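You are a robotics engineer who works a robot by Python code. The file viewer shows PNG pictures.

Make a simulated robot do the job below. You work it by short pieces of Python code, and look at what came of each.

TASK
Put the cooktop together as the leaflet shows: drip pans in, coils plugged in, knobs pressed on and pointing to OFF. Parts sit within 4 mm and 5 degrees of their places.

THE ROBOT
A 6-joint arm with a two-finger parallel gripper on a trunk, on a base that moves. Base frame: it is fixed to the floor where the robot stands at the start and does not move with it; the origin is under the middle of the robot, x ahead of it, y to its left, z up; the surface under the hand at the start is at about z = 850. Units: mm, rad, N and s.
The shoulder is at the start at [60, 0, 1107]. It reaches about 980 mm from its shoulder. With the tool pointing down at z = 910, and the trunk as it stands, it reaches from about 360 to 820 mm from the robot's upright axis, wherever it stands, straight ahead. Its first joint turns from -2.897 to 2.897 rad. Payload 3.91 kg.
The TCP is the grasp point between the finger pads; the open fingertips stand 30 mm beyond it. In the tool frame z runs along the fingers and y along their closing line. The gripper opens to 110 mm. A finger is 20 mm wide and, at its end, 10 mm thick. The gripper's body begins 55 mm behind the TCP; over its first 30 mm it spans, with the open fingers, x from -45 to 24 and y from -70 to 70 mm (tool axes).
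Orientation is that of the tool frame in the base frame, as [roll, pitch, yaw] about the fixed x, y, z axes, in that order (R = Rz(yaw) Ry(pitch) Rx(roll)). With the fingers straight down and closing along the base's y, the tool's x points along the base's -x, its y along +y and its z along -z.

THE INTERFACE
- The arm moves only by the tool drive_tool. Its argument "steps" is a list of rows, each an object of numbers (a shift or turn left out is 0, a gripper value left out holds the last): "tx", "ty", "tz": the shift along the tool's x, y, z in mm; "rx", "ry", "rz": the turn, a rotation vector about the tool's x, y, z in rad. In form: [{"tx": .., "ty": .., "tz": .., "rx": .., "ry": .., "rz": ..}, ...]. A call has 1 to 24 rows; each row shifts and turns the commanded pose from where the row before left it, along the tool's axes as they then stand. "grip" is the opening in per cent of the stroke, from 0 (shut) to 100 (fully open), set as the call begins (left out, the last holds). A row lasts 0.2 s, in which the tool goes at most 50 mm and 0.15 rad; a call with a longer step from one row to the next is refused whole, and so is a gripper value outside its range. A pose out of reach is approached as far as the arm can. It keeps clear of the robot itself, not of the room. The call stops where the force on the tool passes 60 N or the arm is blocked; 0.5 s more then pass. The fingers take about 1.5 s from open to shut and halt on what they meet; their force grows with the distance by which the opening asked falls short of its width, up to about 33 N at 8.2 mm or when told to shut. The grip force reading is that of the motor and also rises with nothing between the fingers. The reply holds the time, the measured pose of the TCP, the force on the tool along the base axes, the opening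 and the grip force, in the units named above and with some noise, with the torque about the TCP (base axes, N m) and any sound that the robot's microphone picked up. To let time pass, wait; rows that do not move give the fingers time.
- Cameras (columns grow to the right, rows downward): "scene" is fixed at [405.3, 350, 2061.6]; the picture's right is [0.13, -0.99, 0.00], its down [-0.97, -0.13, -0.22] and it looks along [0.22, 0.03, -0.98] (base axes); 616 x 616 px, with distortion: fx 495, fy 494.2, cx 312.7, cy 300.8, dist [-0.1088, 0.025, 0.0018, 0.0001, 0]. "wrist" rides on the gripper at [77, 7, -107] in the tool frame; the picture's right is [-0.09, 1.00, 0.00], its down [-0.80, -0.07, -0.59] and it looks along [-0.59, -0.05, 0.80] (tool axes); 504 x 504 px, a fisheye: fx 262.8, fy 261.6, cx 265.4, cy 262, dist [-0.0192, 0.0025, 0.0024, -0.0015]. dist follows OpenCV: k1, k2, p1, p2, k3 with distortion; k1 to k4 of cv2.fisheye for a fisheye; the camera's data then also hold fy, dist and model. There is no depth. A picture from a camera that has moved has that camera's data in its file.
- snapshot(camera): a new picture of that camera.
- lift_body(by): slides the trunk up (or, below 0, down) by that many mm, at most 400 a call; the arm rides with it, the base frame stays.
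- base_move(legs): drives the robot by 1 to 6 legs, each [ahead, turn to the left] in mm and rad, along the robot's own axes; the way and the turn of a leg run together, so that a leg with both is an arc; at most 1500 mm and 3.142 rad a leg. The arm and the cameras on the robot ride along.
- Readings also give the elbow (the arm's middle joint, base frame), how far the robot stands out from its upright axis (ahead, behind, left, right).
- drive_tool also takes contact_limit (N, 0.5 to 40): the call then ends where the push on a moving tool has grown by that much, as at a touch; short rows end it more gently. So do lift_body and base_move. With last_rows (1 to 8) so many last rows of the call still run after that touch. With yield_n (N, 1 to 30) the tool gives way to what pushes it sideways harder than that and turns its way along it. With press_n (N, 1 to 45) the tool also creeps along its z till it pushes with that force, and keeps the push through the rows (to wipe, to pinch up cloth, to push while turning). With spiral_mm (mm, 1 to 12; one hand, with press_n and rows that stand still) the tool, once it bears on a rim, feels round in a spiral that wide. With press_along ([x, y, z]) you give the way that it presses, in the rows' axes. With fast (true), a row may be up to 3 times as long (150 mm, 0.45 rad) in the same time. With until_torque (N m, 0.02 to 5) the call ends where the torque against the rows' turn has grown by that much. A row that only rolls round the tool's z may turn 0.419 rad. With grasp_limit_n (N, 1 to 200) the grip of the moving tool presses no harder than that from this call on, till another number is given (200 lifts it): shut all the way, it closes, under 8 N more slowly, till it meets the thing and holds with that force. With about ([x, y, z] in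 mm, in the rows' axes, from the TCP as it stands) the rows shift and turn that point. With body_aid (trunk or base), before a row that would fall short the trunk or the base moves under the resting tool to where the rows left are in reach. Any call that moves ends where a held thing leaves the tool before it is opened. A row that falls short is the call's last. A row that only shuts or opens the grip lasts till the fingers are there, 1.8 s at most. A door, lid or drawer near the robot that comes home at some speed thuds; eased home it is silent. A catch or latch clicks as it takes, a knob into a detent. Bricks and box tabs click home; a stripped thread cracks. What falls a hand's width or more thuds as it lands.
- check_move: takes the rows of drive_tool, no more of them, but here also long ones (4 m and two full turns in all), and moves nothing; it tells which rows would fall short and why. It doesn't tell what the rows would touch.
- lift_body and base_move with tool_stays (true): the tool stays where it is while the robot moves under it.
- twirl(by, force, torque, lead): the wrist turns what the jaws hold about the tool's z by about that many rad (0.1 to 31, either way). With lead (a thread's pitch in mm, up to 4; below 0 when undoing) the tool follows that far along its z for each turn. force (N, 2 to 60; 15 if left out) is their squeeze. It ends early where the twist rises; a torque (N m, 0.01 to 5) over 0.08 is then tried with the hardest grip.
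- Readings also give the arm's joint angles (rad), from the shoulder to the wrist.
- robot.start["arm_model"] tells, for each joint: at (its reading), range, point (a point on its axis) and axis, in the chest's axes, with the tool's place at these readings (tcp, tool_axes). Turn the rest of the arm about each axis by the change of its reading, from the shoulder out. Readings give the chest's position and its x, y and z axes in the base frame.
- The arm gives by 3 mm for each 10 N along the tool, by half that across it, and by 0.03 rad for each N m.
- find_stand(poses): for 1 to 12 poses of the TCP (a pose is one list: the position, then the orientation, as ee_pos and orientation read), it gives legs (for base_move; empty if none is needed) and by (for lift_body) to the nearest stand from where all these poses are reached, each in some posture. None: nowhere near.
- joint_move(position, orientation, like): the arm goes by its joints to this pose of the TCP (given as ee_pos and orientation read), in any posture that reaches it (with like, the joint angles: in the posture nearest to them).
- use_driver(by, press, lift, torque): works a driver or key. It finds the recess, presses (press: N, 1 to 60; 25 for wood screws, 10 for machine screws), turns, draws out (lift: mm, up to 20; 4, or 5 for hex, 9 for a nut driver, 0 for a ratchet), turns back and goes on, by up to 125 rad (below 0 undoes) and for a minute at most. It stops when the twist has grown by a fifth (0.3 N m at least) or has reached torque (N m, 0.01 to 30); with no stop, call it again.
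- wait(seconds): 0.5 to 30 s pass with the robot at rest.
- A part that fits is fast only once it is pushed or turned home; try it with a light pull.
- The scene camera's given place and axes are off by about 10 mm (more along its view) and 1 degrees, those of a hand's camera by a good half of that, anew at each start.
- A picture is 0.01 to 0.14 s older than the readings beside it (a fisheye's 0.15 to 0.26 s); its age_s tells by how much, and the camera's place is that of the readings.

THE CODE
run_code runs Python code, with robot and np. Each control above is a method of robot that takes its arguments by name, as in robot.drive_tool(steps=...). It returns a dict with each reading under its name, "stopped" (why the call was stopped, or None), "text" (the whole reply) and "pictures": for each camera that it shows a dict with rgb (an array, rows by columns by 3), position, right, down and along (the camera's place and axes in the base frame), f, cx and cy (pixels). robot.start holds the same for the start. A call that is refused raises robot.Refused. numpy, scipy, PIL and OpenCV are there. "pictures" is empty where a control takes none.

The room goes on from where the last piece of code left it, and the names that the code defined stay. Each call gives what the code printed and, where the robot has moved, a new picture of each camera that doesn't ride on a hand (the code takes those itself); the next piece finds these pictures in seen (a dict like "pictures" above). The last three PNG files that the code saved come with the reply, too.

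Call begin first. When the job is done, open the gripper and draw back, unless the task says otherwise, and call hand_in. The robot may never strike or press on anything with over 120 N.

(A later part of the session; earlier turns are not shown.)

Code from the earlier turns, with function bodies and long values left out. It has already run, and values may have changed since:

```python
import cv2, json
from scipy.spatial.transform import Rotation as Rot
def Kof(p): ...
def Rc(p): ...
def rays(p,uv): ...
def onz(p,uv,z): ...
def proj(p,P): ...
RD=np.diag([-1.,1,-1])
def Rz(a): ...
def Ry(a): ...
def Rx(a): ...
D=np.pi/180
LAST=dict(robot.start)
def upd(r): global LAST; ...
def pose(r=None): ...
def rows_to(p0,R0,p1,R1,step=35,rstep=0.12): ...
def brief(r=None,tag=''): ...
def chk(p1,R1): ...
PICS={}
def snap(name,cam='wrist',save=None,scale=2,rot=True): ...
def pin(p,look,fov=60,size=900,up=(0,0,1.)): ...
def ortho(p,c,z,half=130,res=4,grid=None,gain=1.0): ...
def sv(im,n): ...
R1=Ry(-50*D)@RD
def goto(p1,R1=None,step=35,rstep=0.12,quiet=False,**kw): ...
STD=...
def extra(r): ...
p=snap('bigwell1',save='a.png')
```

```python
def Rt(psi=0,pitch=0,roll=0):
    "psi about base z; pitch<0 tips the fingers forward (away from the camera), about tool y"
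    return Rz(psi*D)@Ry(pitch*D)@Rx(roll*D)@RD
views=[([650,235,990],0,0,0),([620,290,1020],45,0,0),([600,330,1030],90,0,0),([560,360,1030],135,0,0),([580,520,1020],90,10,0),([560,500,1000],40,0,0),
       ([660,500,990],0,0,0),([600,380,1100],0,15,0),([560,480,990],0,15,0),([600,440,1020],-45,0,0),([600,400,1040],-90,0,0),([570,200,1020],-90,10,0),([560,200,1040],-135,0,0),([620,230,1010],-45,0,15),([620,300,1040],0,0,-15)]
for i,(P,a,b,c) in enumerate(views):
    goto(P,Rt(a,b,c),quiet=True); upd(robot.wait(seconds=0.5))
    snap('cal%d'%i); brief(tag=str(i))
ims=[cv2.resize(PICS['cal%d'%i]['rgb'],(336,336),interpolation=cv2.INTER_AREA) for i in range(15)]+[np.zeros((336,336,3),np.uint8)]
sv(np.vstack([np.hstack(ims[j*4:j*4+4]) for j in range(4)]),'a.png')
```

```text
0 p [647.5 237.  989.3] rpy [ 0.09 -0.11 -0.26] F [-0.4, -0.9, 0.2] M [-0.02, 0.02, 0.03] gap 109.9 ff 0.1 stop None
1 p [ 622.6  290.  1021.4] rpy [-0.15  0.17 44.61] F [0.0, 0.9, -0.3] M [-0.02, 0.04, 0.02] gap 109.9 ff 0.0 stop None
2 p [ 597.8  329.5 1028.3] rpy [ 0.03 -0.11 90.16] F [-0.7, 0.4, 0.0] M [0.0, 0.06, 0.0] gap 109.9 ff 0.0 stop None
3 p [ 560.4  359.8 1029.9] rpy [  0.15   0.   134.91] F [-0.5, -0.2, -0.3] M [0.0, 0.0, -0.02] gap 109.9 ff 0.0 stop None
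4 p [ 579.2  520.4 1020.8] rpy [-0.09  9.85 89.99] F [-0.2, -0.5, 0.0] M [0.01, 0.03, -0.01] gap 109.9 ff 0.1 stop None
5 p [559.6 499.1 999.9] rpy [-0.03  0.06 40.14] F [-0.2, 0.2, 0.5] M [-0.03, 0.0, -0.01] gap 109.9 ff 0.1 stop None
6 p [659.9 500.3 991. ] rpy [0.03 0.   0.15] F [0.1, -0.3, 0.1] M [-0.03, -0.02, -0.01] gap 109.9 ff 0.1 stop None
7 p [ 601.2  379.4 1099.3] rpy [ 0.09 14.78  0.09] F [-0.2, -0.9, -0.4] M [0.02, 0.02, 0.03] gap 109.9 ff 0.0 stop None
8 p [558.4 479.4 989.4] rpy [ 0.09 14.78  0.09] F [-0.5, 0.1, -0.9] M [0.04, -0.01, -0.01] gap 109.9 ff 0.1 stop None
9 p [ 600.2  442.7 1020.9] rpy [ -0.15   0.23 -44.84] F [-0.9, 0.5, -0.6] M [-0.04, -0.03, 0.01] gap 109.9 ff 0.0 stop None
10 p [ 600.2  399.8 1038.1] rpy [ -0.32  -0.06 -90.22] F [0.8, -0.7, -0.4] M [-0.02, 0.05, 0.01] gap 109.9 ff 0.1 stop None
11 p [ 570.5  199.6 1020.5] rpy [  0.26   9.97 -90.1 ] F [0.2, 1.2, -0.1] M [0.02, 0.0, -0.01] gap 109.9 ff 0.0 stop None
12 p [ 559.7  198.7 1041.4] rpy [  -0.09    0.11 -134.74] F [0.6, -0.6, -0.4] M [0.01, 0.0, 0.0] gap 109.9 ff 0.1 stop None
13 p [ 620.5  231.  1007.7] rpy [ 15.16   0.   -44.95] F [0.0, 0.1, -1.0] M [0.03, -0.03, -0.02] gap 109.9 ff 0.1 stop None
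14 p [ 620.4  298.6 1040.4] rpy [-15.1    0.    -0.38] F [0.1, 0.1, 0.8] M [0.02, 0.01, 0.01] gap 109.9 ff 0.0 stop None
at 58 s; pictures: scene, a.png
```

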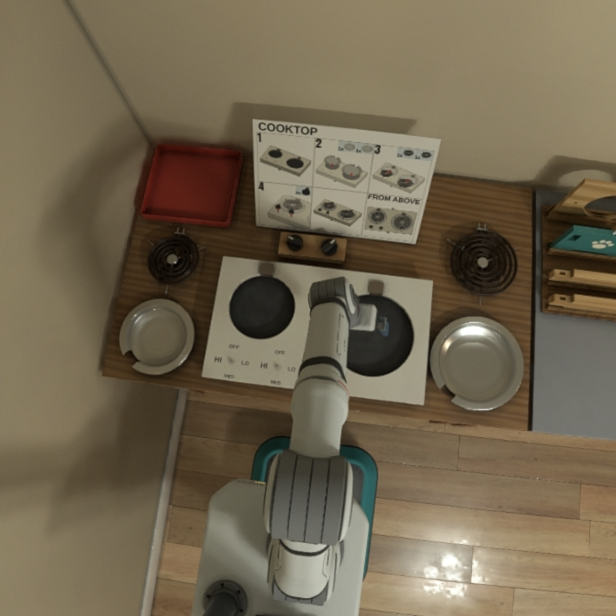

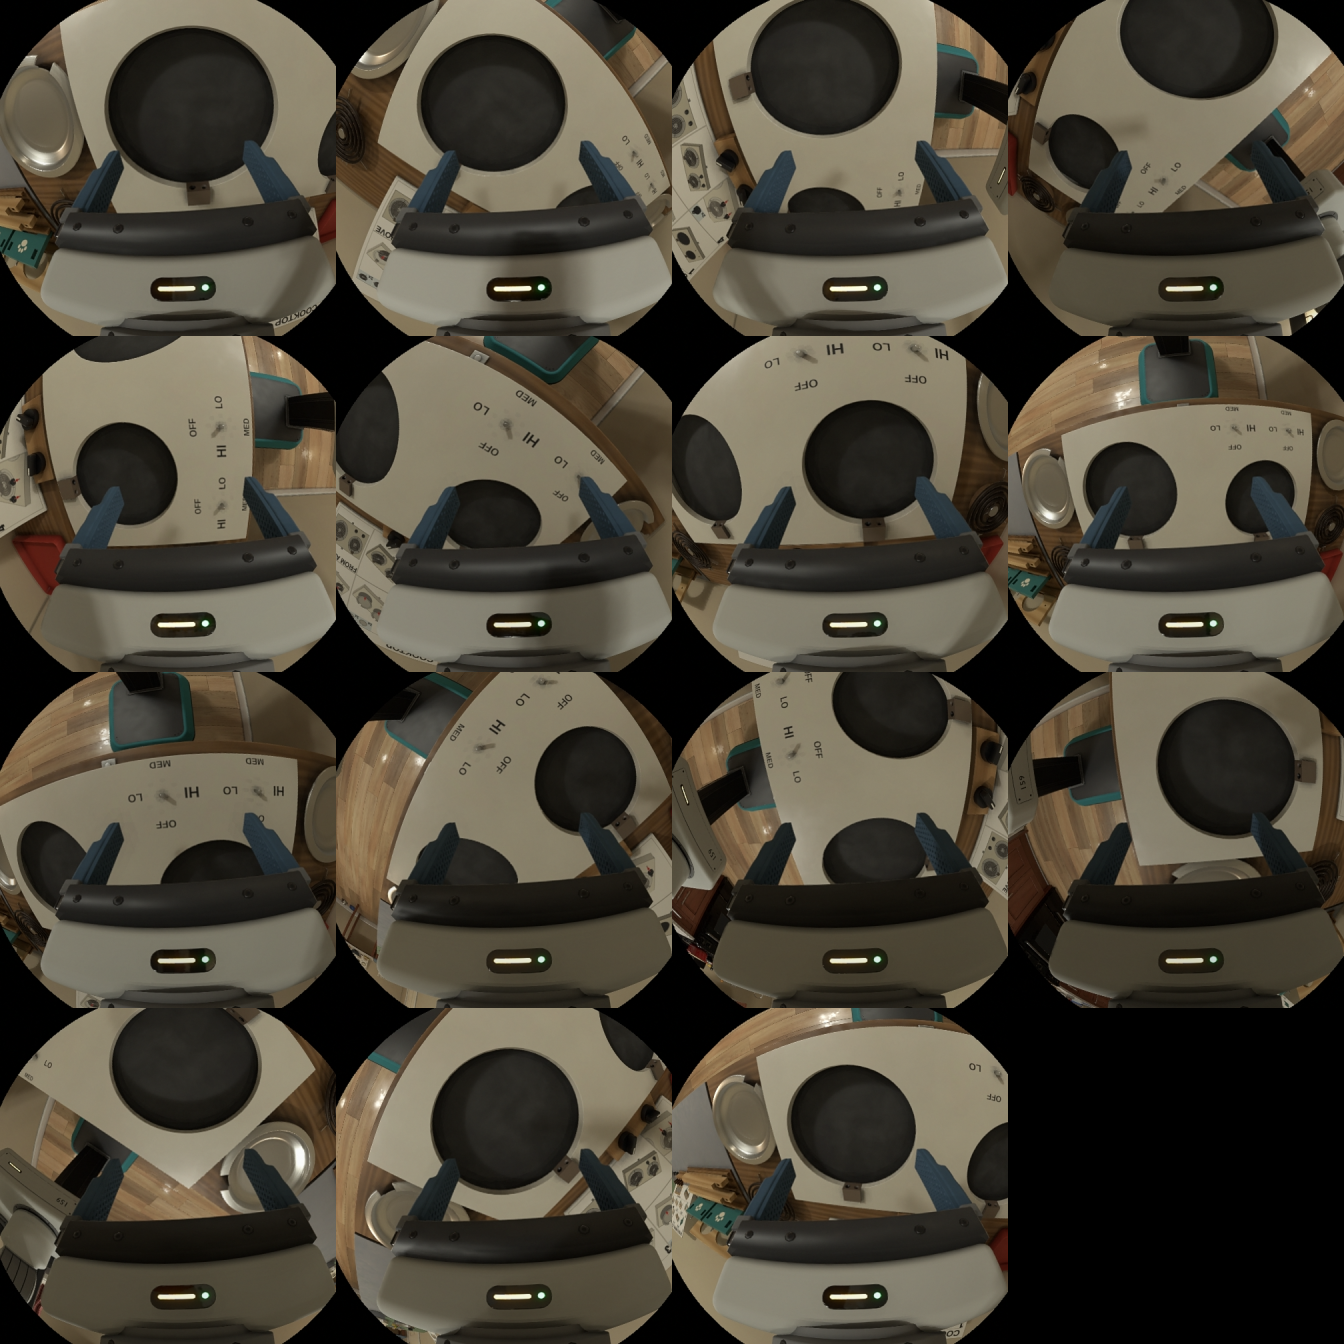

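```python
A=[]
for i in range(6):
    r=upd(robot.wait(seconds=0.5)); p=robot.snapshot(camera='wrist')['pictures']['wrist']
    print(r['ee_pos'],r['orientation'],r['joint angles'],p['position'],np.array(p['along'])*1000)
st=np.stack([PICS['cal%d'%i]['rgb'] for i in range(15)]).astype(float)
mask=np.ones((504,504),np.uint8)
poly=np.array([(0,504),(50,470),(58,430),(78,365),(82,335),(100,308),(135,252),(165,222),(182,222),(190,252),(164,316),(394,302),(361,240),(364,208),(385,208),(414,234),(444,286),(464,293),(480,345),(504,390),(504,504)])
cv2.fillPoly(mask,[poly],0)
blk=(st.max(0).max(-1)<14).astype(np.uint8); blk=cv2.dilate(blk,np.ones((7,7),np.uint8))
mask[blk>0]=0; mask[:3]=0; mask[:,:3]=0; mask[:,-3:]=0
MASK=mask
im=PICS['cal7']['rgb'].copy(); im[mask==0]//=2; im[mask==0,0]+=60
sv(cv2.resize(im,None,fx=2,fy=2),'a.png')
sv(np.vstack([ortho(PICS[k],[600,360],900,300,2,50)[250:950] for k in ('cal7','cal10')]),'b.png')
```

```text
[620.4, 298.6, 1040.4] [-2.878, 0.0, 3.135] [-0.021, 0.36, 0.0, 1.976, -0.354, 0.846, 0.264] [ 542.1  333.5 1143. ] [ 589.3 -263.4 -763.8]
[620.4, 298.6, 1040.4] [-2.878, 0.0, 3.135] [-0.021, 0.36, 0.0, 1.976, -0.354, 0.846, 0.264] [ 542.1  333.5 1143.1] [ 589.3 -263.4 -763.8]
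[620.4, 298.6, 1040.4] [-2.878, 0.0, 3.135] [-0.021, 0.36, 0.0, 1.976, -0.354, 0.846, 0.264] [ 542.1  333.5 1143.1] [ 589.3 -263.4 -763.8]
[620.4, 298.6, 1040.4] [-2.878, 0.0, 3.135] [-0.021, 0.36, 0.0, 1.976, -0.354, 0.846, 0.264] [ 542.1  333.5 1143.1] [ 589.3 -263.4 -763.8]
[620.4, 298.6, 1040.4] [-2.878, 0.0, 3.135] [-0.021, 0.36, 0.0, 1.976, -0.354, 0.846, 0.264] [ 542.1  333.5 1143.1] [ 589.3 -263.4 -763.8]
[620.4, 298.6, 1040.4] [-2.878, 0.0, 3.135] [-0.021, 0.36, 0.0, 1.976, -0.354, 0.846, 0.264] [ 542.1  333.5 1143.1] [ 589.3 -263.4 -763.8]
at 61 s; pictures: scene, a.png, b.png
```

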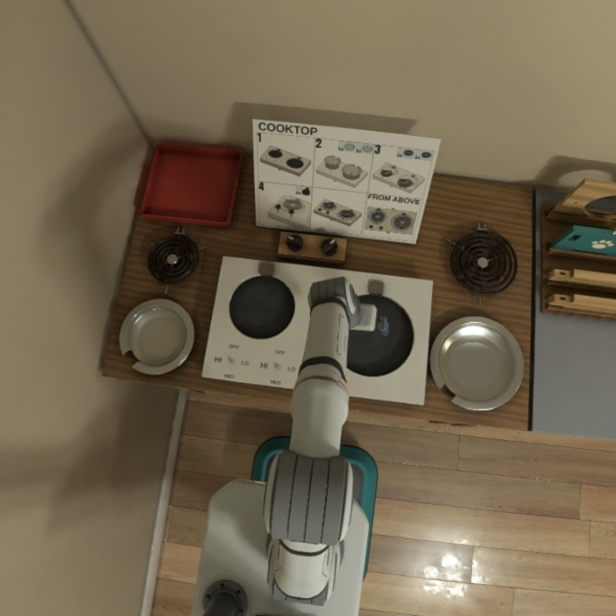

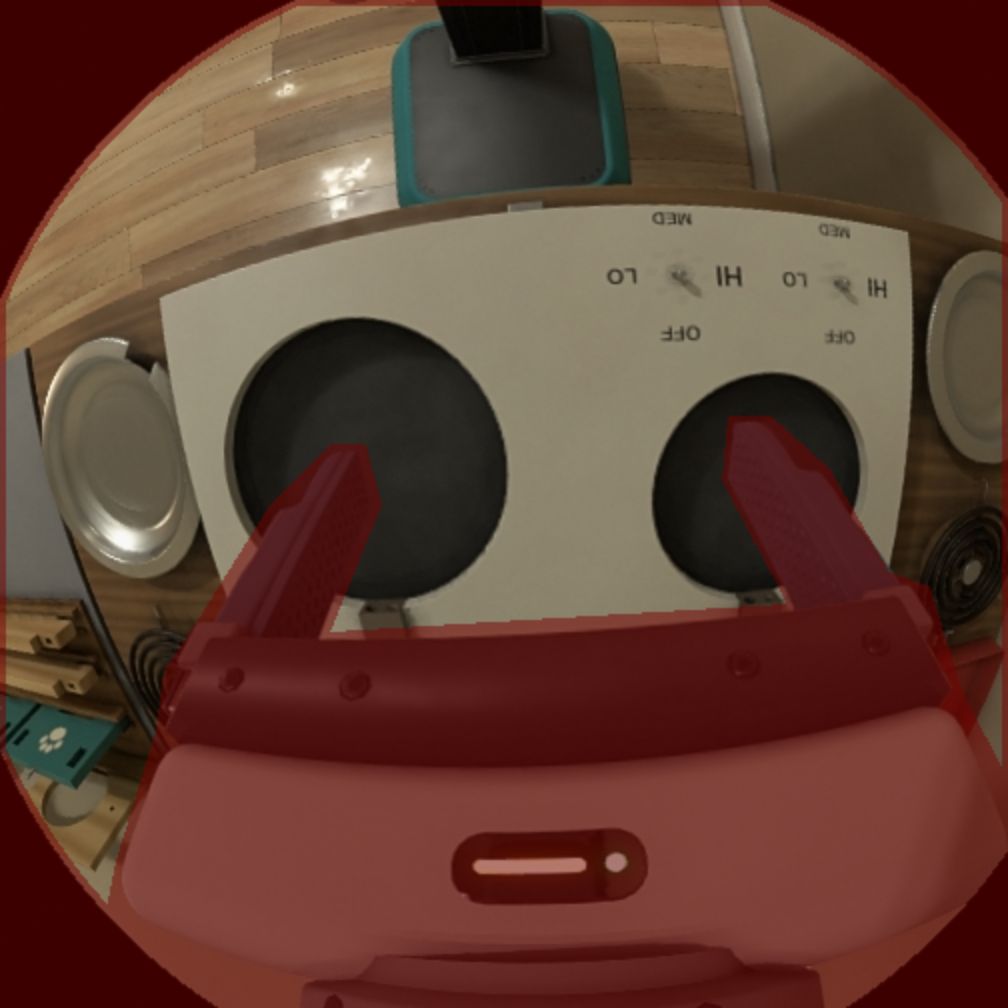

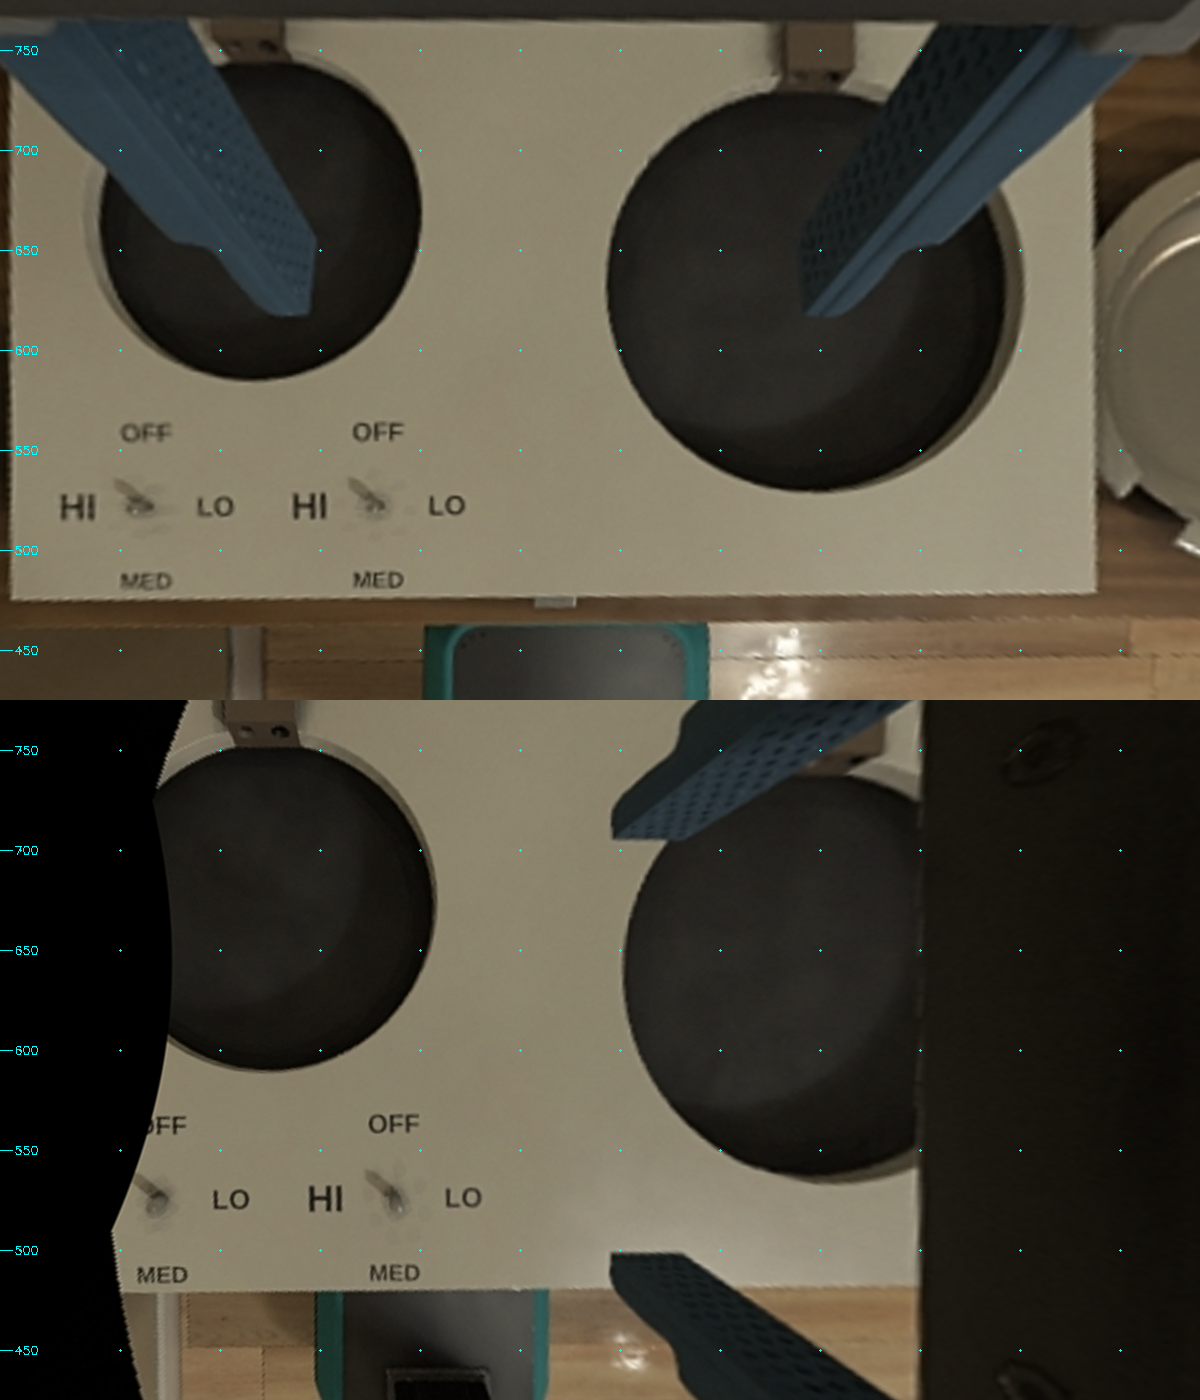

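```python
from scipy.optimize import least_squares
from scipy.ndimage import map_coordinates, gaussian_filter
def corr(p,d):
    q=dict(p); R=Rc(p); U,_,Vt=np.linalg.svd(R); R=U@Vt
    q['position']=np.array(p['position'])+R@d[:3]
    R2=R@Rot.from_rotvec(d[3:6]*1e-3).as_matrix()
    q['right'],q['down'],q['along']=R2[:,0],R2[:,1],R2[:,2]
    return q
def gray(p,s=0.6):
    return gaussian_filter(p['rgb'].astype(float).mean(-1),s)
def find_edges(p,P,Pn,rng,sign=0,thr=4,mask=None,g=None):
    "P model points; Pn points a bit along the normal; sign=+1: brighter along the normal"
    if g is None: g=gray(p)
    if mask is None: mask=MASK
    uv=proj(p,P); n=proj(p,Pn)-uv
    t=proj(p,P+np.gradient(P,axis=0)*0.05)-uv; t/=np.linalg.norm(t,axis=1,keepdims=True)+1e-9
    nn=np.stack([-t[:,1],t[:,0]],1); nn*=np.sign((nn*n).sum(1))[:,None]
    s=np.arange(-rng,rng+.01,.25)
    X=uv[:,None,:]+s[None,:,None]*nn[:,None,:]
    ok=map_coordinates(mask,[X[...,1],X[...,0]],order=0,cval=0).min(1)>0
    v=(map_coordinates(g,[X[...,1]+.5*nn[:,None,1],X[...,0]+.5*nn[:,None,0]],order=1)-map_coordinates(g,[X[...,1]-.5*nn[:,None,1],X[...,0]-.5*nn[:,None,0]],order=1))
    v=np.abs(v) if sign==0 else v*sign
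    v=gaussian_filter(v,(0,1.5))
    k=v.argmax(1); ok&=(v.max(1)>thr)&(k>0)&(k<len(s)-1)
    return ok,X[np.arange(len(P)),k],nn
# scene params: h,t, bx,by,br, sx,sy,sr, xf,xb,yr,yl,yaw
sp=np.array([903,8,636,252,104, 672,531,83, 479,775,110,650,0.])
ang=np.arange(0,360,4)*D
def model(sp,cam):
    h,t=sp[:2]; out=[]
    for c in (sp[2:5],sp[5:8]):
        u=np.stack([np.cos(ang),np.sin(ang),0*ang],1)
        P=np.array([c[0],c[1],h])+c[2]*u
        facing=((cam-P)*-u).sum(1)>0
        P[:,2]-=facing*t
        out.append((P,P+u,np.abs(np.sin(ang/2))>0.15))
    R=Rz(sp[12]*1e-3); c0=np.array([630,380,0])
    k=np.linspace(0.03,0.97,50)
    for a,b,n in (((sp[8],sp[10]),(sp[8],sp[11]),(1,0)),((sp[9],sp[10]),(sp[9],sp[11]),(-1,0)),((sp[8],sp[10]),(sp[9],sp[10]),(0,1)),((sp[8],sp[11]),(sp[9],sp[11]),(0,-1))):
        P=np.array([*a,h])+k[:,None]*np.array([b[0]-a[0],b[1]-a[1],0]); P=(P-c0)@R.T+c0; n=np.array([*n,0.])
        out.append((P,P+n,((cam-P)@n)>15))
    return out
keys=['cal%d'%i for i in range(15)]+['bigwell1']
G={k:gray(PICS[k]) for k in keys}
DEL=np.zeros(6)
for it,rng in enumerate((12,8,5,3,2.5)):
    obs=[]
    for k in keys:
        q=corr(PICS[k],DEL); o=[]
        for j,(P,Pn,val) in enumerate(model(sp,q['position'])):
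            if j==3 and it<2: rr=rng*2
            else: rr=rng
            ok,X,nn=find_edges(q,P,Pn,rr,+1,6,g=G[k]); o.append((ok&val,X,nn))
        obs.append(o)
    def res(x,split=False):
        out=[]
        for k,o in zip(keys,obs):
            q=corr(PICS[k],x[:6]); rr=[]
            for (P,_,_),(ok,X,nn) in zip(model(x[6:],q['position']),o):
                rr.append(((proj(q,P)-X)*nn).sum(1)[ok])
            out.append(np.concatenate(rr))
        return out if split else np.concatenate(out)
    f=least_squares(res,np.r_[DEL,sp],loss='soft_l1',f_scale=0.5)
    DEL=f.x[:6]; sp=f.x[6:]
    print(it,DEL,sp,len(f.fun),np.median(np.abs(f.fun)))
print([round(float(np.sqrt(np.mean(r**2))),2) for r in res(f.x,True)])
```

```text
0 [-3.42 -0.55  2.69 -5.31 -6.06 -0.91] [910.97  11.04 631.5  249.17 102.68 665.09 521.83  80.62 481.23 781.19 116.62 637.31   4.3 ] 2627 0.5487014385955966
1 [-3.63 -1.08  2.85 -6.54 -5.32 -1.35] [910.67  10.64 631.34 249.14 102.75 664.99 521.75  80.69 481.18 781.2  116.75 637.17   5.  ] 2696 0.5411372599447998
2 [-3.54 -0.95  2.73 -6.33 -5.54 -1.66] [910.87  11.28 631.44 249.1  102.96 665.09 521.93  80.82 481.2  781.11 116.77 637.16   5.2 ] 2761 0.497843332880624
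3 [-3.25 -0.81  2.59 -5.95 -6.01 -2.88] [911.12  12.72 631.84 249.12 103.35 665.36 522.38  81.16 481.26 781.16 116.84 637.08   6.07] 2644 0.42979309458578446
4 [-3.14 -0.85  2.77 -5.82 -6.24 -3.24] [911.03  13.19 632.08 249.1  103.46 665.48 522.51  81.3  481.29 781.1  116.86 637.     6.27] 2575 0.4451888369465684
[0.74, 0.57, 0.91, 0.52, 0.76, 0.94, 0.6, 0.59, 0.68, 0.37, 0.84, 1.01, 0.71, 0.69, 0.61, 1.15]
at 61 s; pictures: none, as the robot has not moved
```

```python
def corr2(p,d,e):
    q=corr(p,d); c=p['tcp'][0]; R=Rot.from_rotvec(e[3:]*1e-3).as_matrix()
    q['position']=c+R@(q['position']-c)+e[:3]
    for n in ('right','down','along'): q[n]=R@q[n]
    return q
from scipy.sparse import lil_matrix
E=np.zeros((len(keys),6))
for it,rng in enumerate((3,2.5,2)):
    obs=[]
    for k,e in zip(keys,E):
        q=corr2(PICS[k],DEL,e); o=[]
        for j,(P,Pn,val) in enumerate(model(sp,q['position'])):
            ok,X,nn=find_edges(q,P,Pn,rng,+1,6,g=G[k]); 
            if j<2:
                u=(Pn-P); cosf=((q['position']-P)*-u).sum(1); val=val&((cosf<0)|(cosf>40))
            o.append((ok&val,X,nn))
        obs.append(o)
    def res(x,split=False):
        out=[]
        for k,o,e in zip(keys,obs,x[19:].reshape(-1,6)):
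            q=corr2(PICS[k],x[:6],e); rr=[]
            for (P,_,_),(ok,X,nn) in zip(model(x[6:19],q['position']),o):
                rr.append(((proj(q,P)-X)*nn).sum(1)[ok])
            out.append(np.concatenate(rr+[e[:3]/0.8,e[3:]/2]))
        return out if split else np.concatenate(out)
    x0=np.r_[DEL,sp,E.ravel()]
    L=[len(r) for r in res(x0,True)]; Sp=lil_matrix((sum(L),len(x0))); Sp[:,:19]=1; a=0
    for i,l in enumerate(L): Sp[a:a+l,19+6*i:25+6*i]=1; a+=l
    f=least_squares(res,x0,loss='soft_l1',f_scale=1,jac_sparsity=Sp,max_nfev=25,x_scale='jac',tr_options=dict(atol=1e-10,btol=1e-10))
    DEL=f.x[:6]; sp=f.x[6:19]; E=f.x[19:].reshape(-1,6)
    print(it,DEL,sp,len(f.fun),np.median(np.abs(f.fun)))
for i,(r,e) in enumerate(zip(res(f.x,True),E)):
    print(i,round(float(np.sqrt(np.mean(r**2))),2),e, PICS[keys[i]]['tcp'][0]-views[i][0] if i<15 else '')
```

```text
0 [-3.54 -0.6   2.59 -5.86 -5.71 -1.6 ] [911.51  12.82 631.73 249.32 103.15 665.74 522.12  81.18 481.42 781.17 117.16 636.69   4.96] 2554 0.18012979388425948
1 [-3.57 -0.7   2.76 -5.77 -5.31 -2.13] [911.41  12.97 631.93 249.32 103.18 665.58 522.15  81.17 481.37 780.93 117.34 636.64   5.57] 2588 0.205539197279545
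2 [-3.44 -0.64  2.91 -5.29 -5.65 -2.18] [911.07  12.93 632.09 249.2  103.25 665.66 522.18  81.18 481.33 781.   117.05 636.72   5.34] 2579 0.19815416365475375
0 0.52 [ 0.09  0.6   0.05  1.02 -0.04 -0.09] [-2.5  2.  -0.7]
1 0.4 [-0.04  0.13 -0.3   0.1  -0.24  0.79] [2.6 0.  1.4]
2 0.47 [-0.46 -0.37 -0.67 -0.55  1.19  0.58] [-2.2 -0.5 -1.7]
3 0.27 [ 0.57  0.02  0.25 -0.2  -0.94  0.5 ] [ 0.4 -0.2 -0.1]
4 0.27 [ 0.71 -0.95  0.07 -1.29 -0.03  1.1 ] [-0.8  0.4  0.8]
5 0.32 [-0.73  0.77 -0.29  0.21  0.69  0.34] [-0.4 -0.9 -0.1]
6 0.44 [ 0.43  0.28 -0.13 -3.75  0.38  0.2 ] [-0.1  0.3  1. ]
7 0.4 [-0.24  0.11  0.23 -1.04 -0.03  0.58] [ 1.2 -0.6 -0.7]
8 0.51 [ 0.22 -0.3  -0.36 -1.46 -0.46 -1.77] [-1.6 -0.6 -0.6]
9 0.18 [ 0.37  0.18  0.24 -0.48  0.03  0.12] [0.2 2.7 0.9]
10 0.41 [-0.73 -0.65  0.32 -0.43 -0.07 -0.71] [ 0.2 -0.2 -1.9]
11 0.4 [-1.11  0.24  0.91  1.16  0.18  0.52] [ 0.5 -0.4  0.5]
12 0.51 [ 0.2  -0.08 -0.16 -1.33 -0.36  0.56] [-0.3 -1.3  1.4]
13 0.28 [-0.56 -0.4  -0.12  0.55 -0.11 -0.4 ] [ 0.5  1.  -2.3]
14 0.41 [-0.06  0.02 -0.07 -0.96 -0.34 -0.18] [ 0.4 -1.4  0.4]
15 0.73 [  1.4    0.19   0.17   3.89 -11.77  -2.71]
at 61 s; pictures: none, as the robot has not moved
```

```python
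def look(name,P=None,R=None,**kw):
    if P is not None: goto(P,R,quiet=True,**kw)
    upd(robot.wait(seconds=0.5))
    p=corr(snap(name),DEL); PICS[name+'_c']=p; C[name]=p; return p
C={k:corr(PICS[k],DEL) for k in keys}
def big(p,s=2.4,g=1.3,rot=True):
    im=p['rgb'][:330]
    im=(255*(im/255.)**(1/g)).astype(np.uint8)
    im=cv2.resize(im,None,fx=s,fy=s,interpolation=cv2.INTER_CUBIC)
    return np.ascontiguousarray(im[::-1,::-1]) if rot else im
p=look('bp1',[620,0,1000],Rt(0)); brief()
sv(big(p),'a.png')
p=look('bp2',[600,40,980],Rt(-90,-10)); brief()
sv(big(p),'b.png')
p=look('bc1',[820,-10,960],Rt(0,-10)); brief()
sv(big(p),'c.png')
```

```text
p [ 619.7   -0.5 1001.2] rpy [-0.32  0.11  0.03] F [-0.5, 0.3, -0.3] M [0.0, -0.02, 0.0] gap 109.9 ff 0.0 stop None
 p [601.5  41.9 980.7] rpy [ -0.03  -9.63 -89.87] F [0.5, -0.6, 0.1] M [0.02, 0.02, 0.01] gap 109.9 ff 0.0 stop None
 p [818.7 -11.9 958.8] rpy [-0.09 -9.85  0.15] F [0.9, -0.3, 0.5] M [-0.01, -0.03, 0.01] gap 109.9 ff 0.0 stop None
at 71 s; pictures: scene, a.png, b.png, c.png
```

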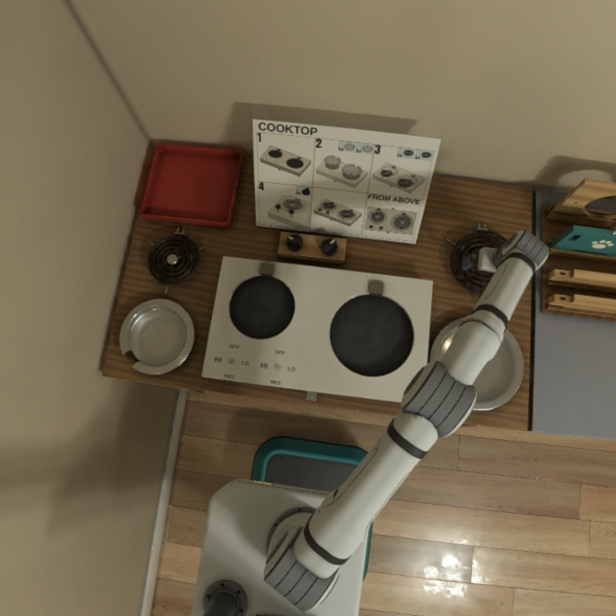

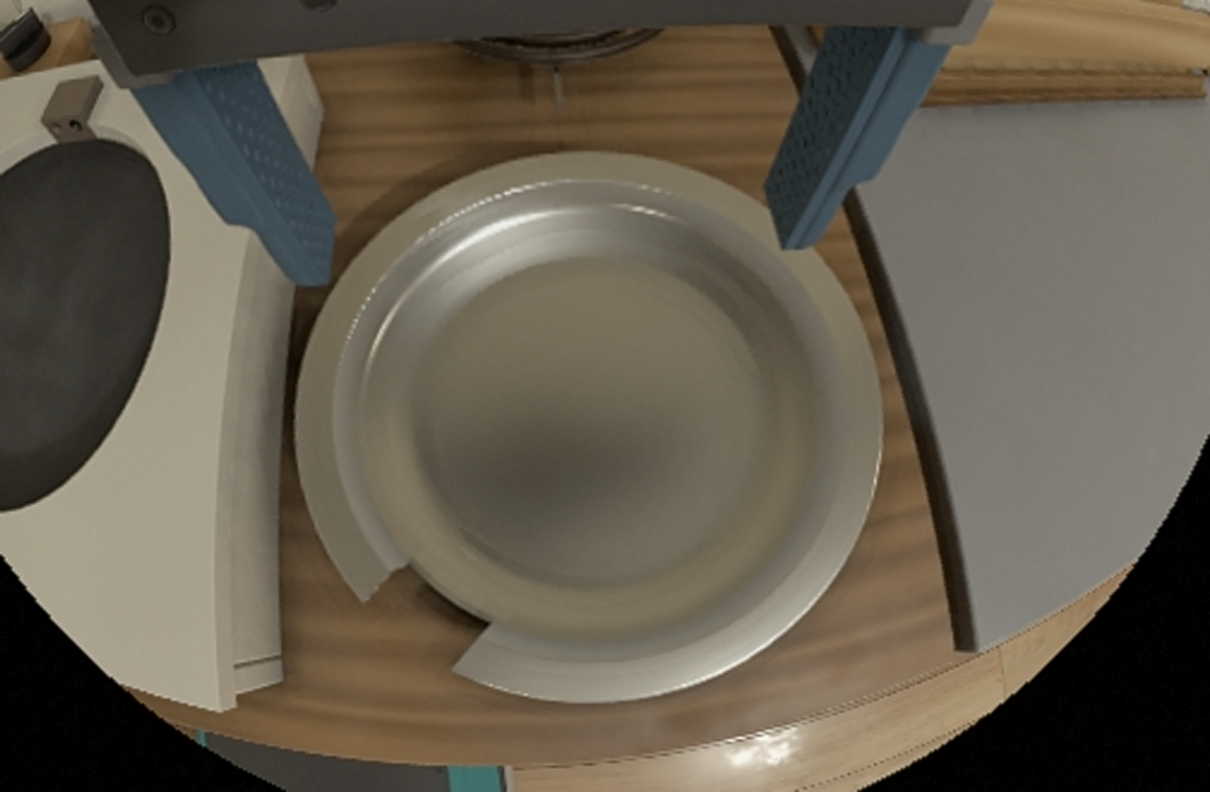

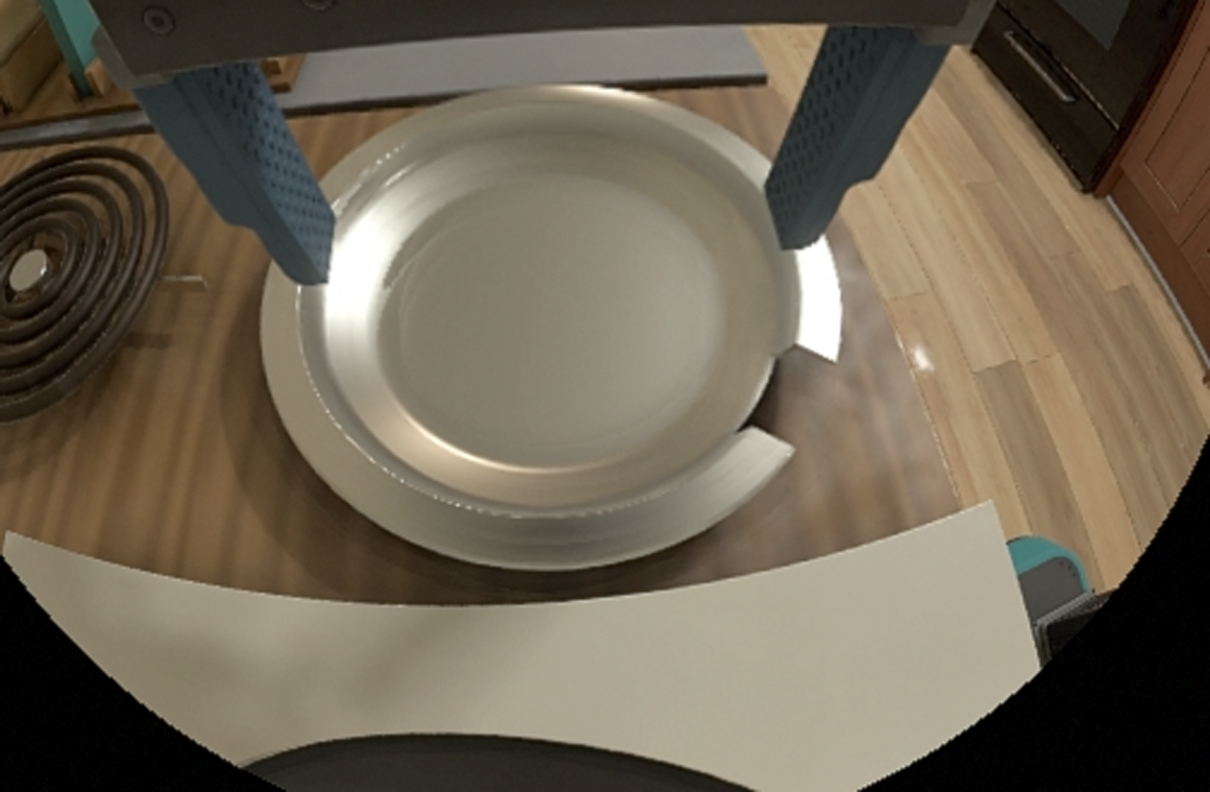

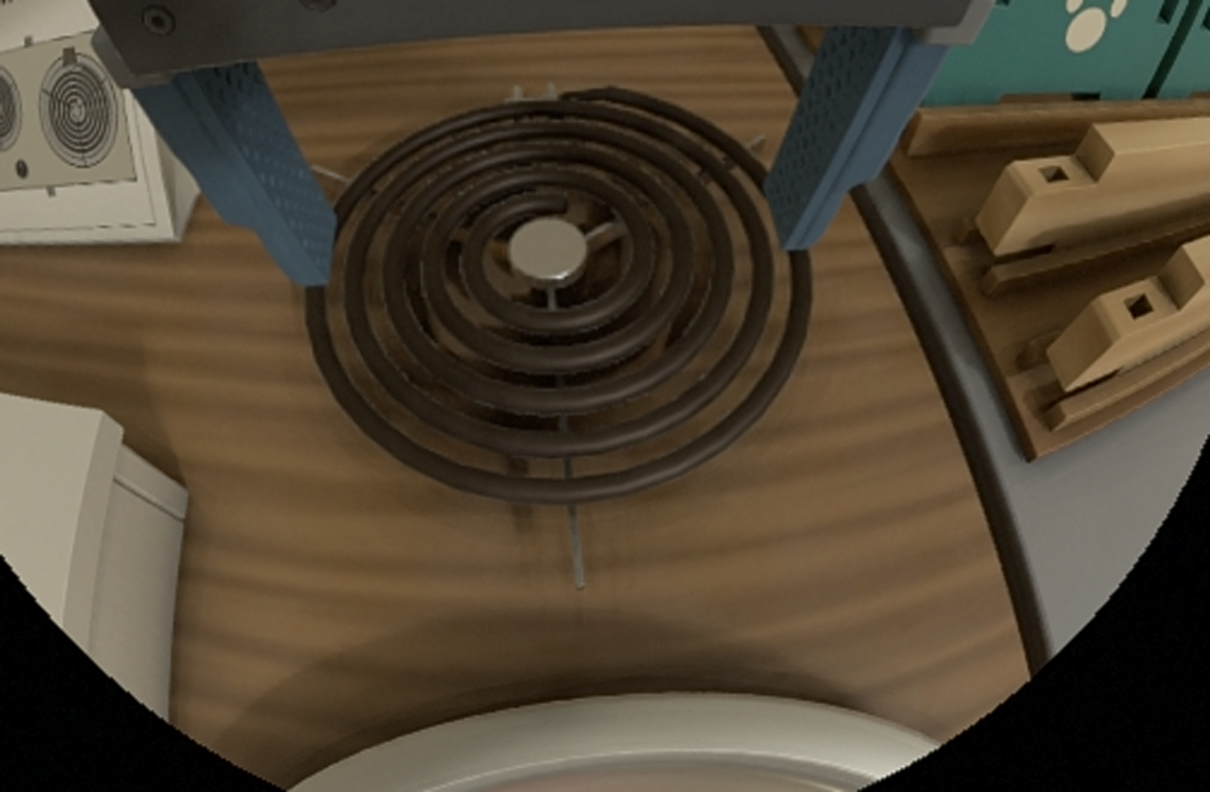

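```python
p=look('bc2',[820,0,960],Rt(-90,0)); brief()
sv(big(p),'a.png')
p=look('bc3',[815,-20,960],Rt(-135,0)); brief()
sv(big(p),'b.png')
goto([800,-10,1000],Rt(0,0))
p=look('bc4',[810,-10,965],Rt(75,0)); brief()
sv(big(p),'c.png')
```

```text
p [820.4   1.  960.4] rpy [  0.03  -0.06 -90.1 ] F [-0.5, 0.5, -0.2] M [0.01, 0.0, -0.02] gap 109.9 ff 0.0 stop None
 p [814.9 -20.4 960.4] rpy [  -0.15   -0.11 -134.79] F [0.6, 0.7, -0.4] M [0.0, -0.02, 0.0] gap 109.9 ff 0.0 stop None
 p [ 799.5  -11.  1000.6] rpy [ 0.03 -0.23 -0.03] F [-0.4, 0.8, 0.4] M [0.0, -0.02, 0.01] gap 109.9 ff 0.1 stop None
 p [810.2  -9.6 966.2] rpy [ 0.15  0.11 74.75] F [-0.4, 0.0, 0.2] M [0.0, -0.02, 0.01] gap 109.9 ff 0.1 stop None
at 85 s; pictures: scene, a.png, b.png, c.png
```

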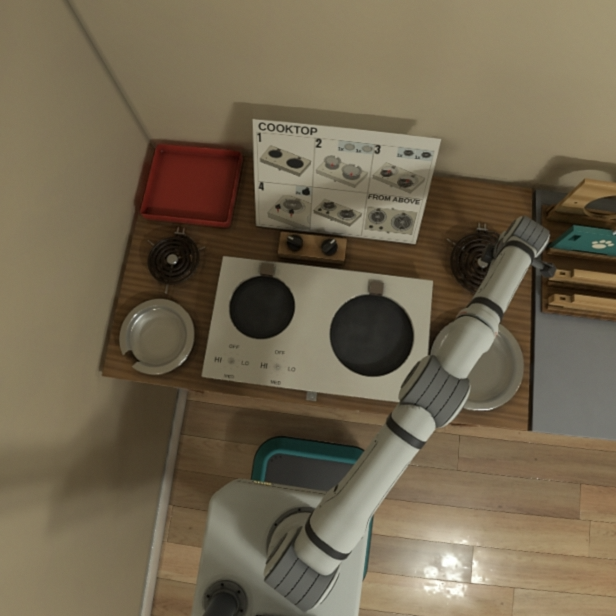

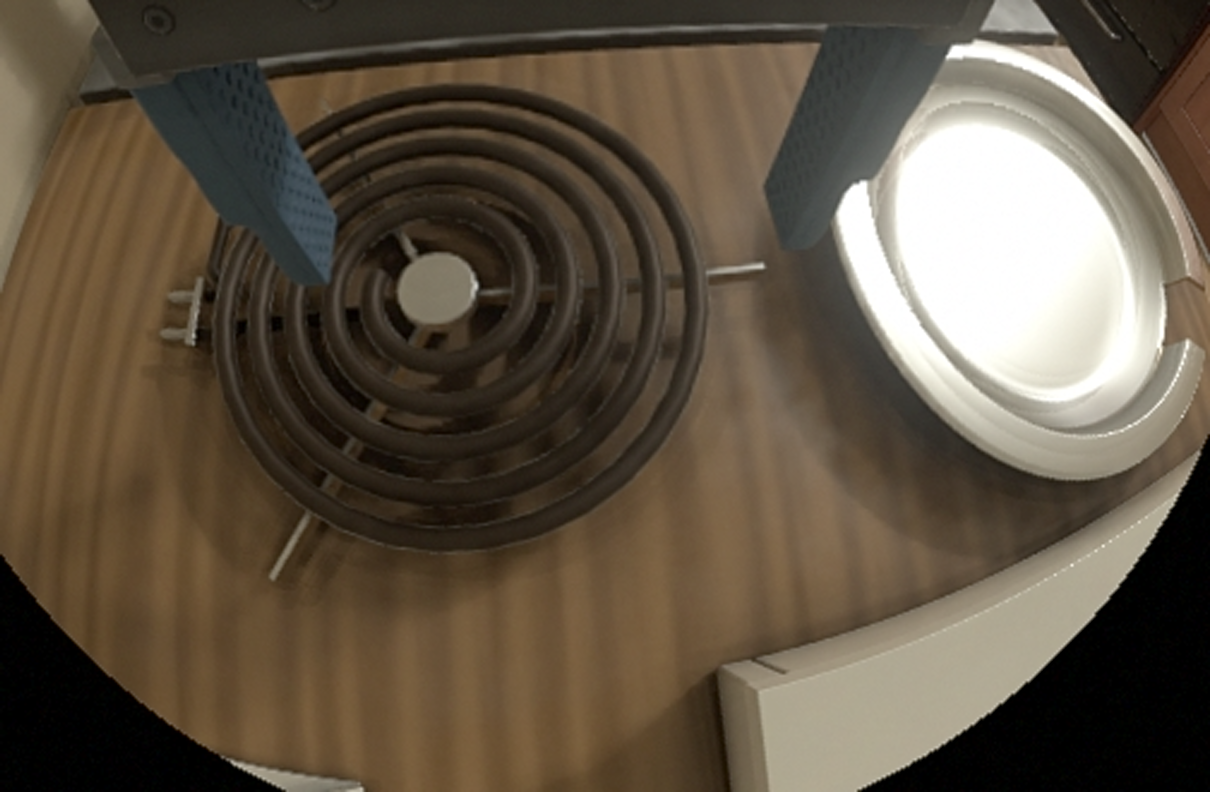

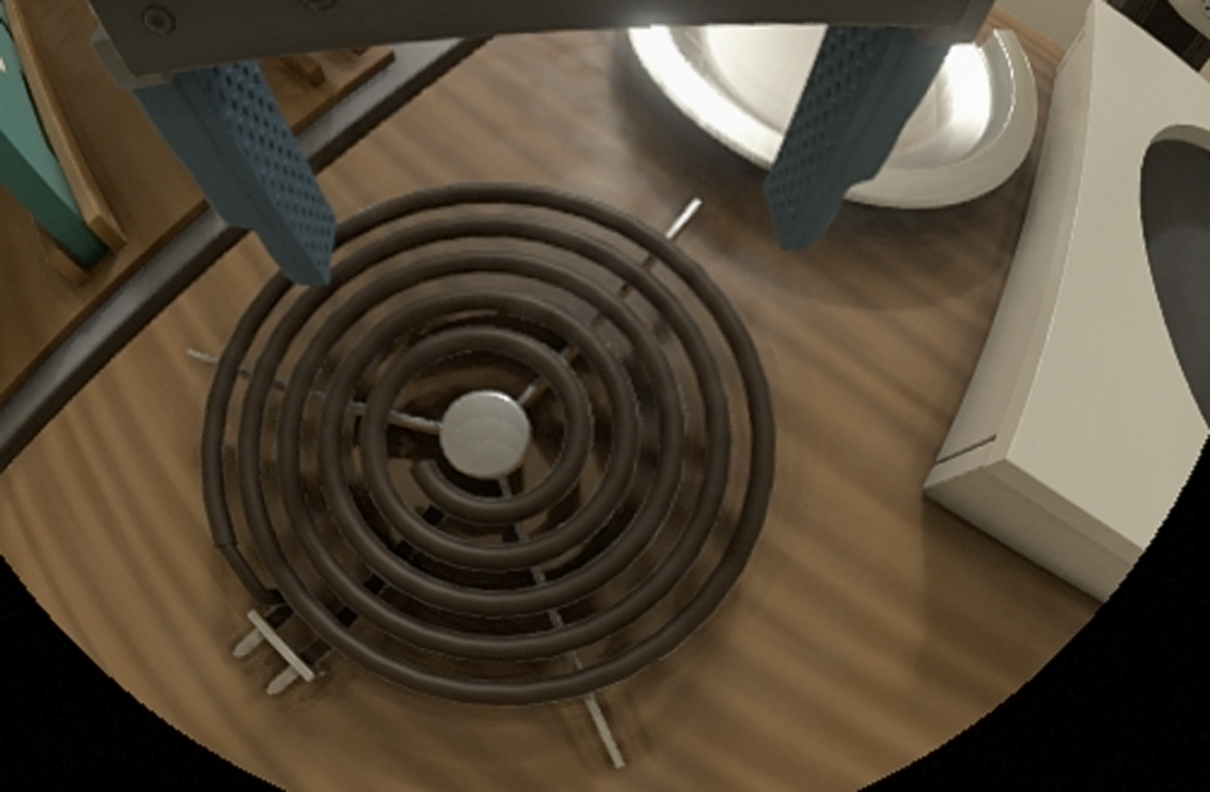

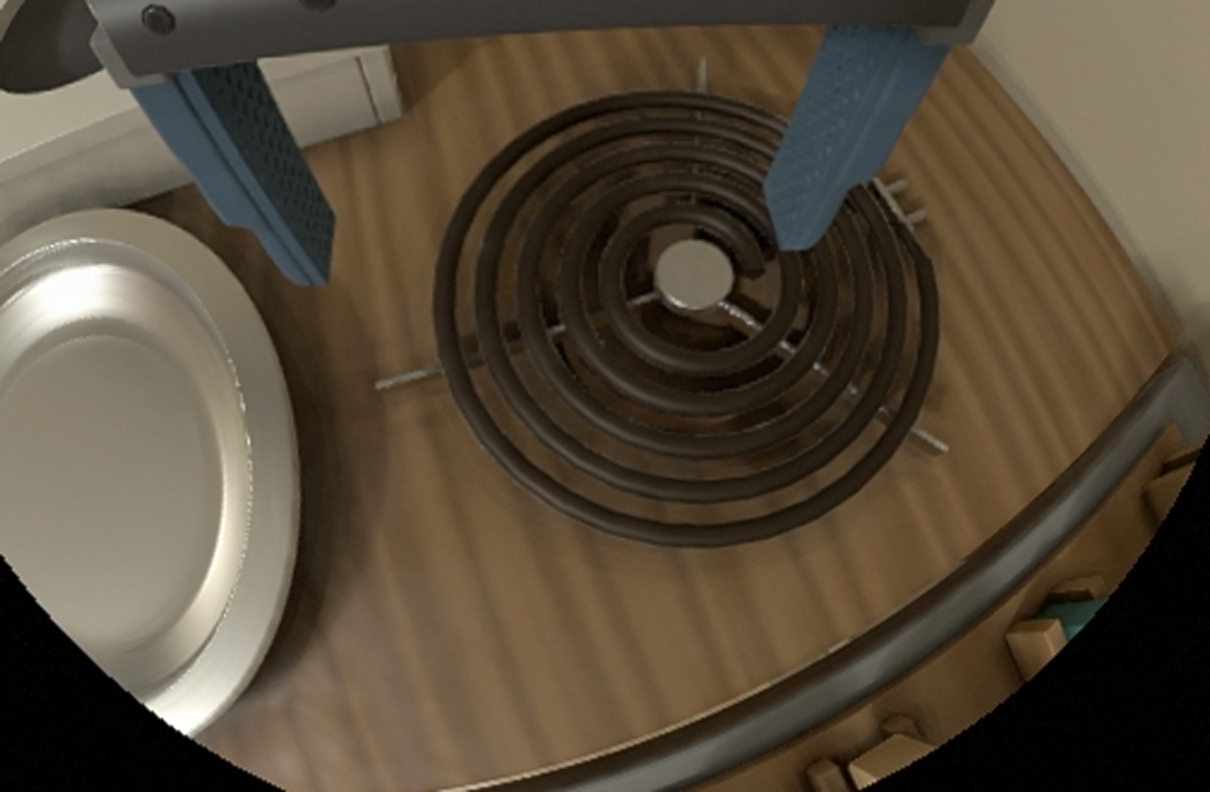

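```python
def ub(X,Y): return ((1209-X+.5)/2.4-.5,(791-Y+.5)/2.4-.5)
def tri(obs,f=ub,tag=''):
    A=np.zeros((3,3));b=np.zeros(3);L=[]
    for k,uv in obs.items():
        p=C[k]; d=rays(p,[f(*uv)])[0]; M=np.eye(3)-np.outer(d,d); A+=M; b+=M@p['position']; L.append((M,p['position']))
    X=np.linalg.solve(A,b); print(tag,X,'res',np.array([np.linalg.norm(M@(X-o)) for M,o in L])); return X
tri(dict(bc1=(548,249),bc2=(437,288),bc3=(485,434),bc4=(694,274)),tag='cap')
tri(dict(bc1=(581,587),bc2=(764,266),bc3=(698,201),bc4=(376,385)),tag='leg front')
tri(dict(bc1=(312,166),bc2=(273,578),bc3=(620,766),bc4=(702,60)),tag='leg left')
tri(dict(bc1=(765,137),bc3=(189,351),bc4=(947,450)),tag='leg right')
tri(dict(bc1=(517,86),bc2=(162,334),bc3=(268,692),bc4=(906,184)),tag='prong L')
tri(dict(bc1=(552,84),bc2=(168,297),bc3=(235,655),bc4=(927,214)),tag='prong R')
tri(dict(bc2=(190,343),bc3=(311,678),bc4=(876,180)),tag='plate L')
tri(dict(bc2=(199,279),bc3=(251,613)),tag='plate R')
tri(dict(bp1=(364,601),bp2=(794,451)),tag='notch a out')
tri(dict(bp1=(453,669),bp2=(837,361)),tag='notch b out')
tri(dict(bp1=(393,570),bp2=(752,426)),tag='notch a in')
tri(dict(bp1=(492,622),bp2=(796,346)),tag='notch b in')
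tri(dict(bp1=(410,563),bp2=(737,432)),tag='notch a low')
tri(dict(bc1=(186,491),bc3=(924,490),bc4=(402,118)),tag='cooktop foot')
```

```text
cap [856.92 -10.93 884.2 ] res [0.29 0.68 0.44 0.5 ]
leg front [747.53 -11.57 878.63] res [0.36 0.22 0.27 0.31]
leg left [910.32  83.46 879.26] res [0.57 0.89 0.67 0.32]
leg right [ 912.61 -105.72  877.99] res [0.5  0.33 0.67]
prong L [971.86  -2.51 866.78] res [0.2  1.3  0.67 0.52]
prong R [972.89 -19.02 865.79] res [0.49 0.98 0.61 0.47]
plate L [954.13   2.9  871.52] res [1.22 0.85 0.94]
plate R [954.98 -24.22 870.47] res [0.27 0.27]
notch a out [527.45  74.29 878.66] res [1.4 1.4]
notch b out [502.8   44.34 880.  ] res [1.66 1.66]
notch a in [539.81  62.93 879.7 ] res [1.39 1.39]
notch b in [517.52  31.97 876.13] res [4.74 4.74]
notch a low [542.21  59.73 868.  ] res [1.91 1.91]
cooktop foot [778.71 122.27 850.59] res [0.71 0.14 0.59]
at 85 s; pictures: none, as the robot has not moved
```

```python
sv(ortho(C['bc3'],[857,-11],882,125,4.8,20,1.5),'a.png')
sv(np.hstack([ortho(C[k],[857,-11],882,55,6,10,1.6) for k in ('bc2','bc4')]),'b.png')
sv(np.hstack([pin(C[k],[738,250,915],20,440) for k in ('cal0','leaf1_c' if 'leaf1_c' in C else 'cal2','cal13')]),'c.png')
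```

```text
at 85 s; pictures: a.png, b.png, c.png
```

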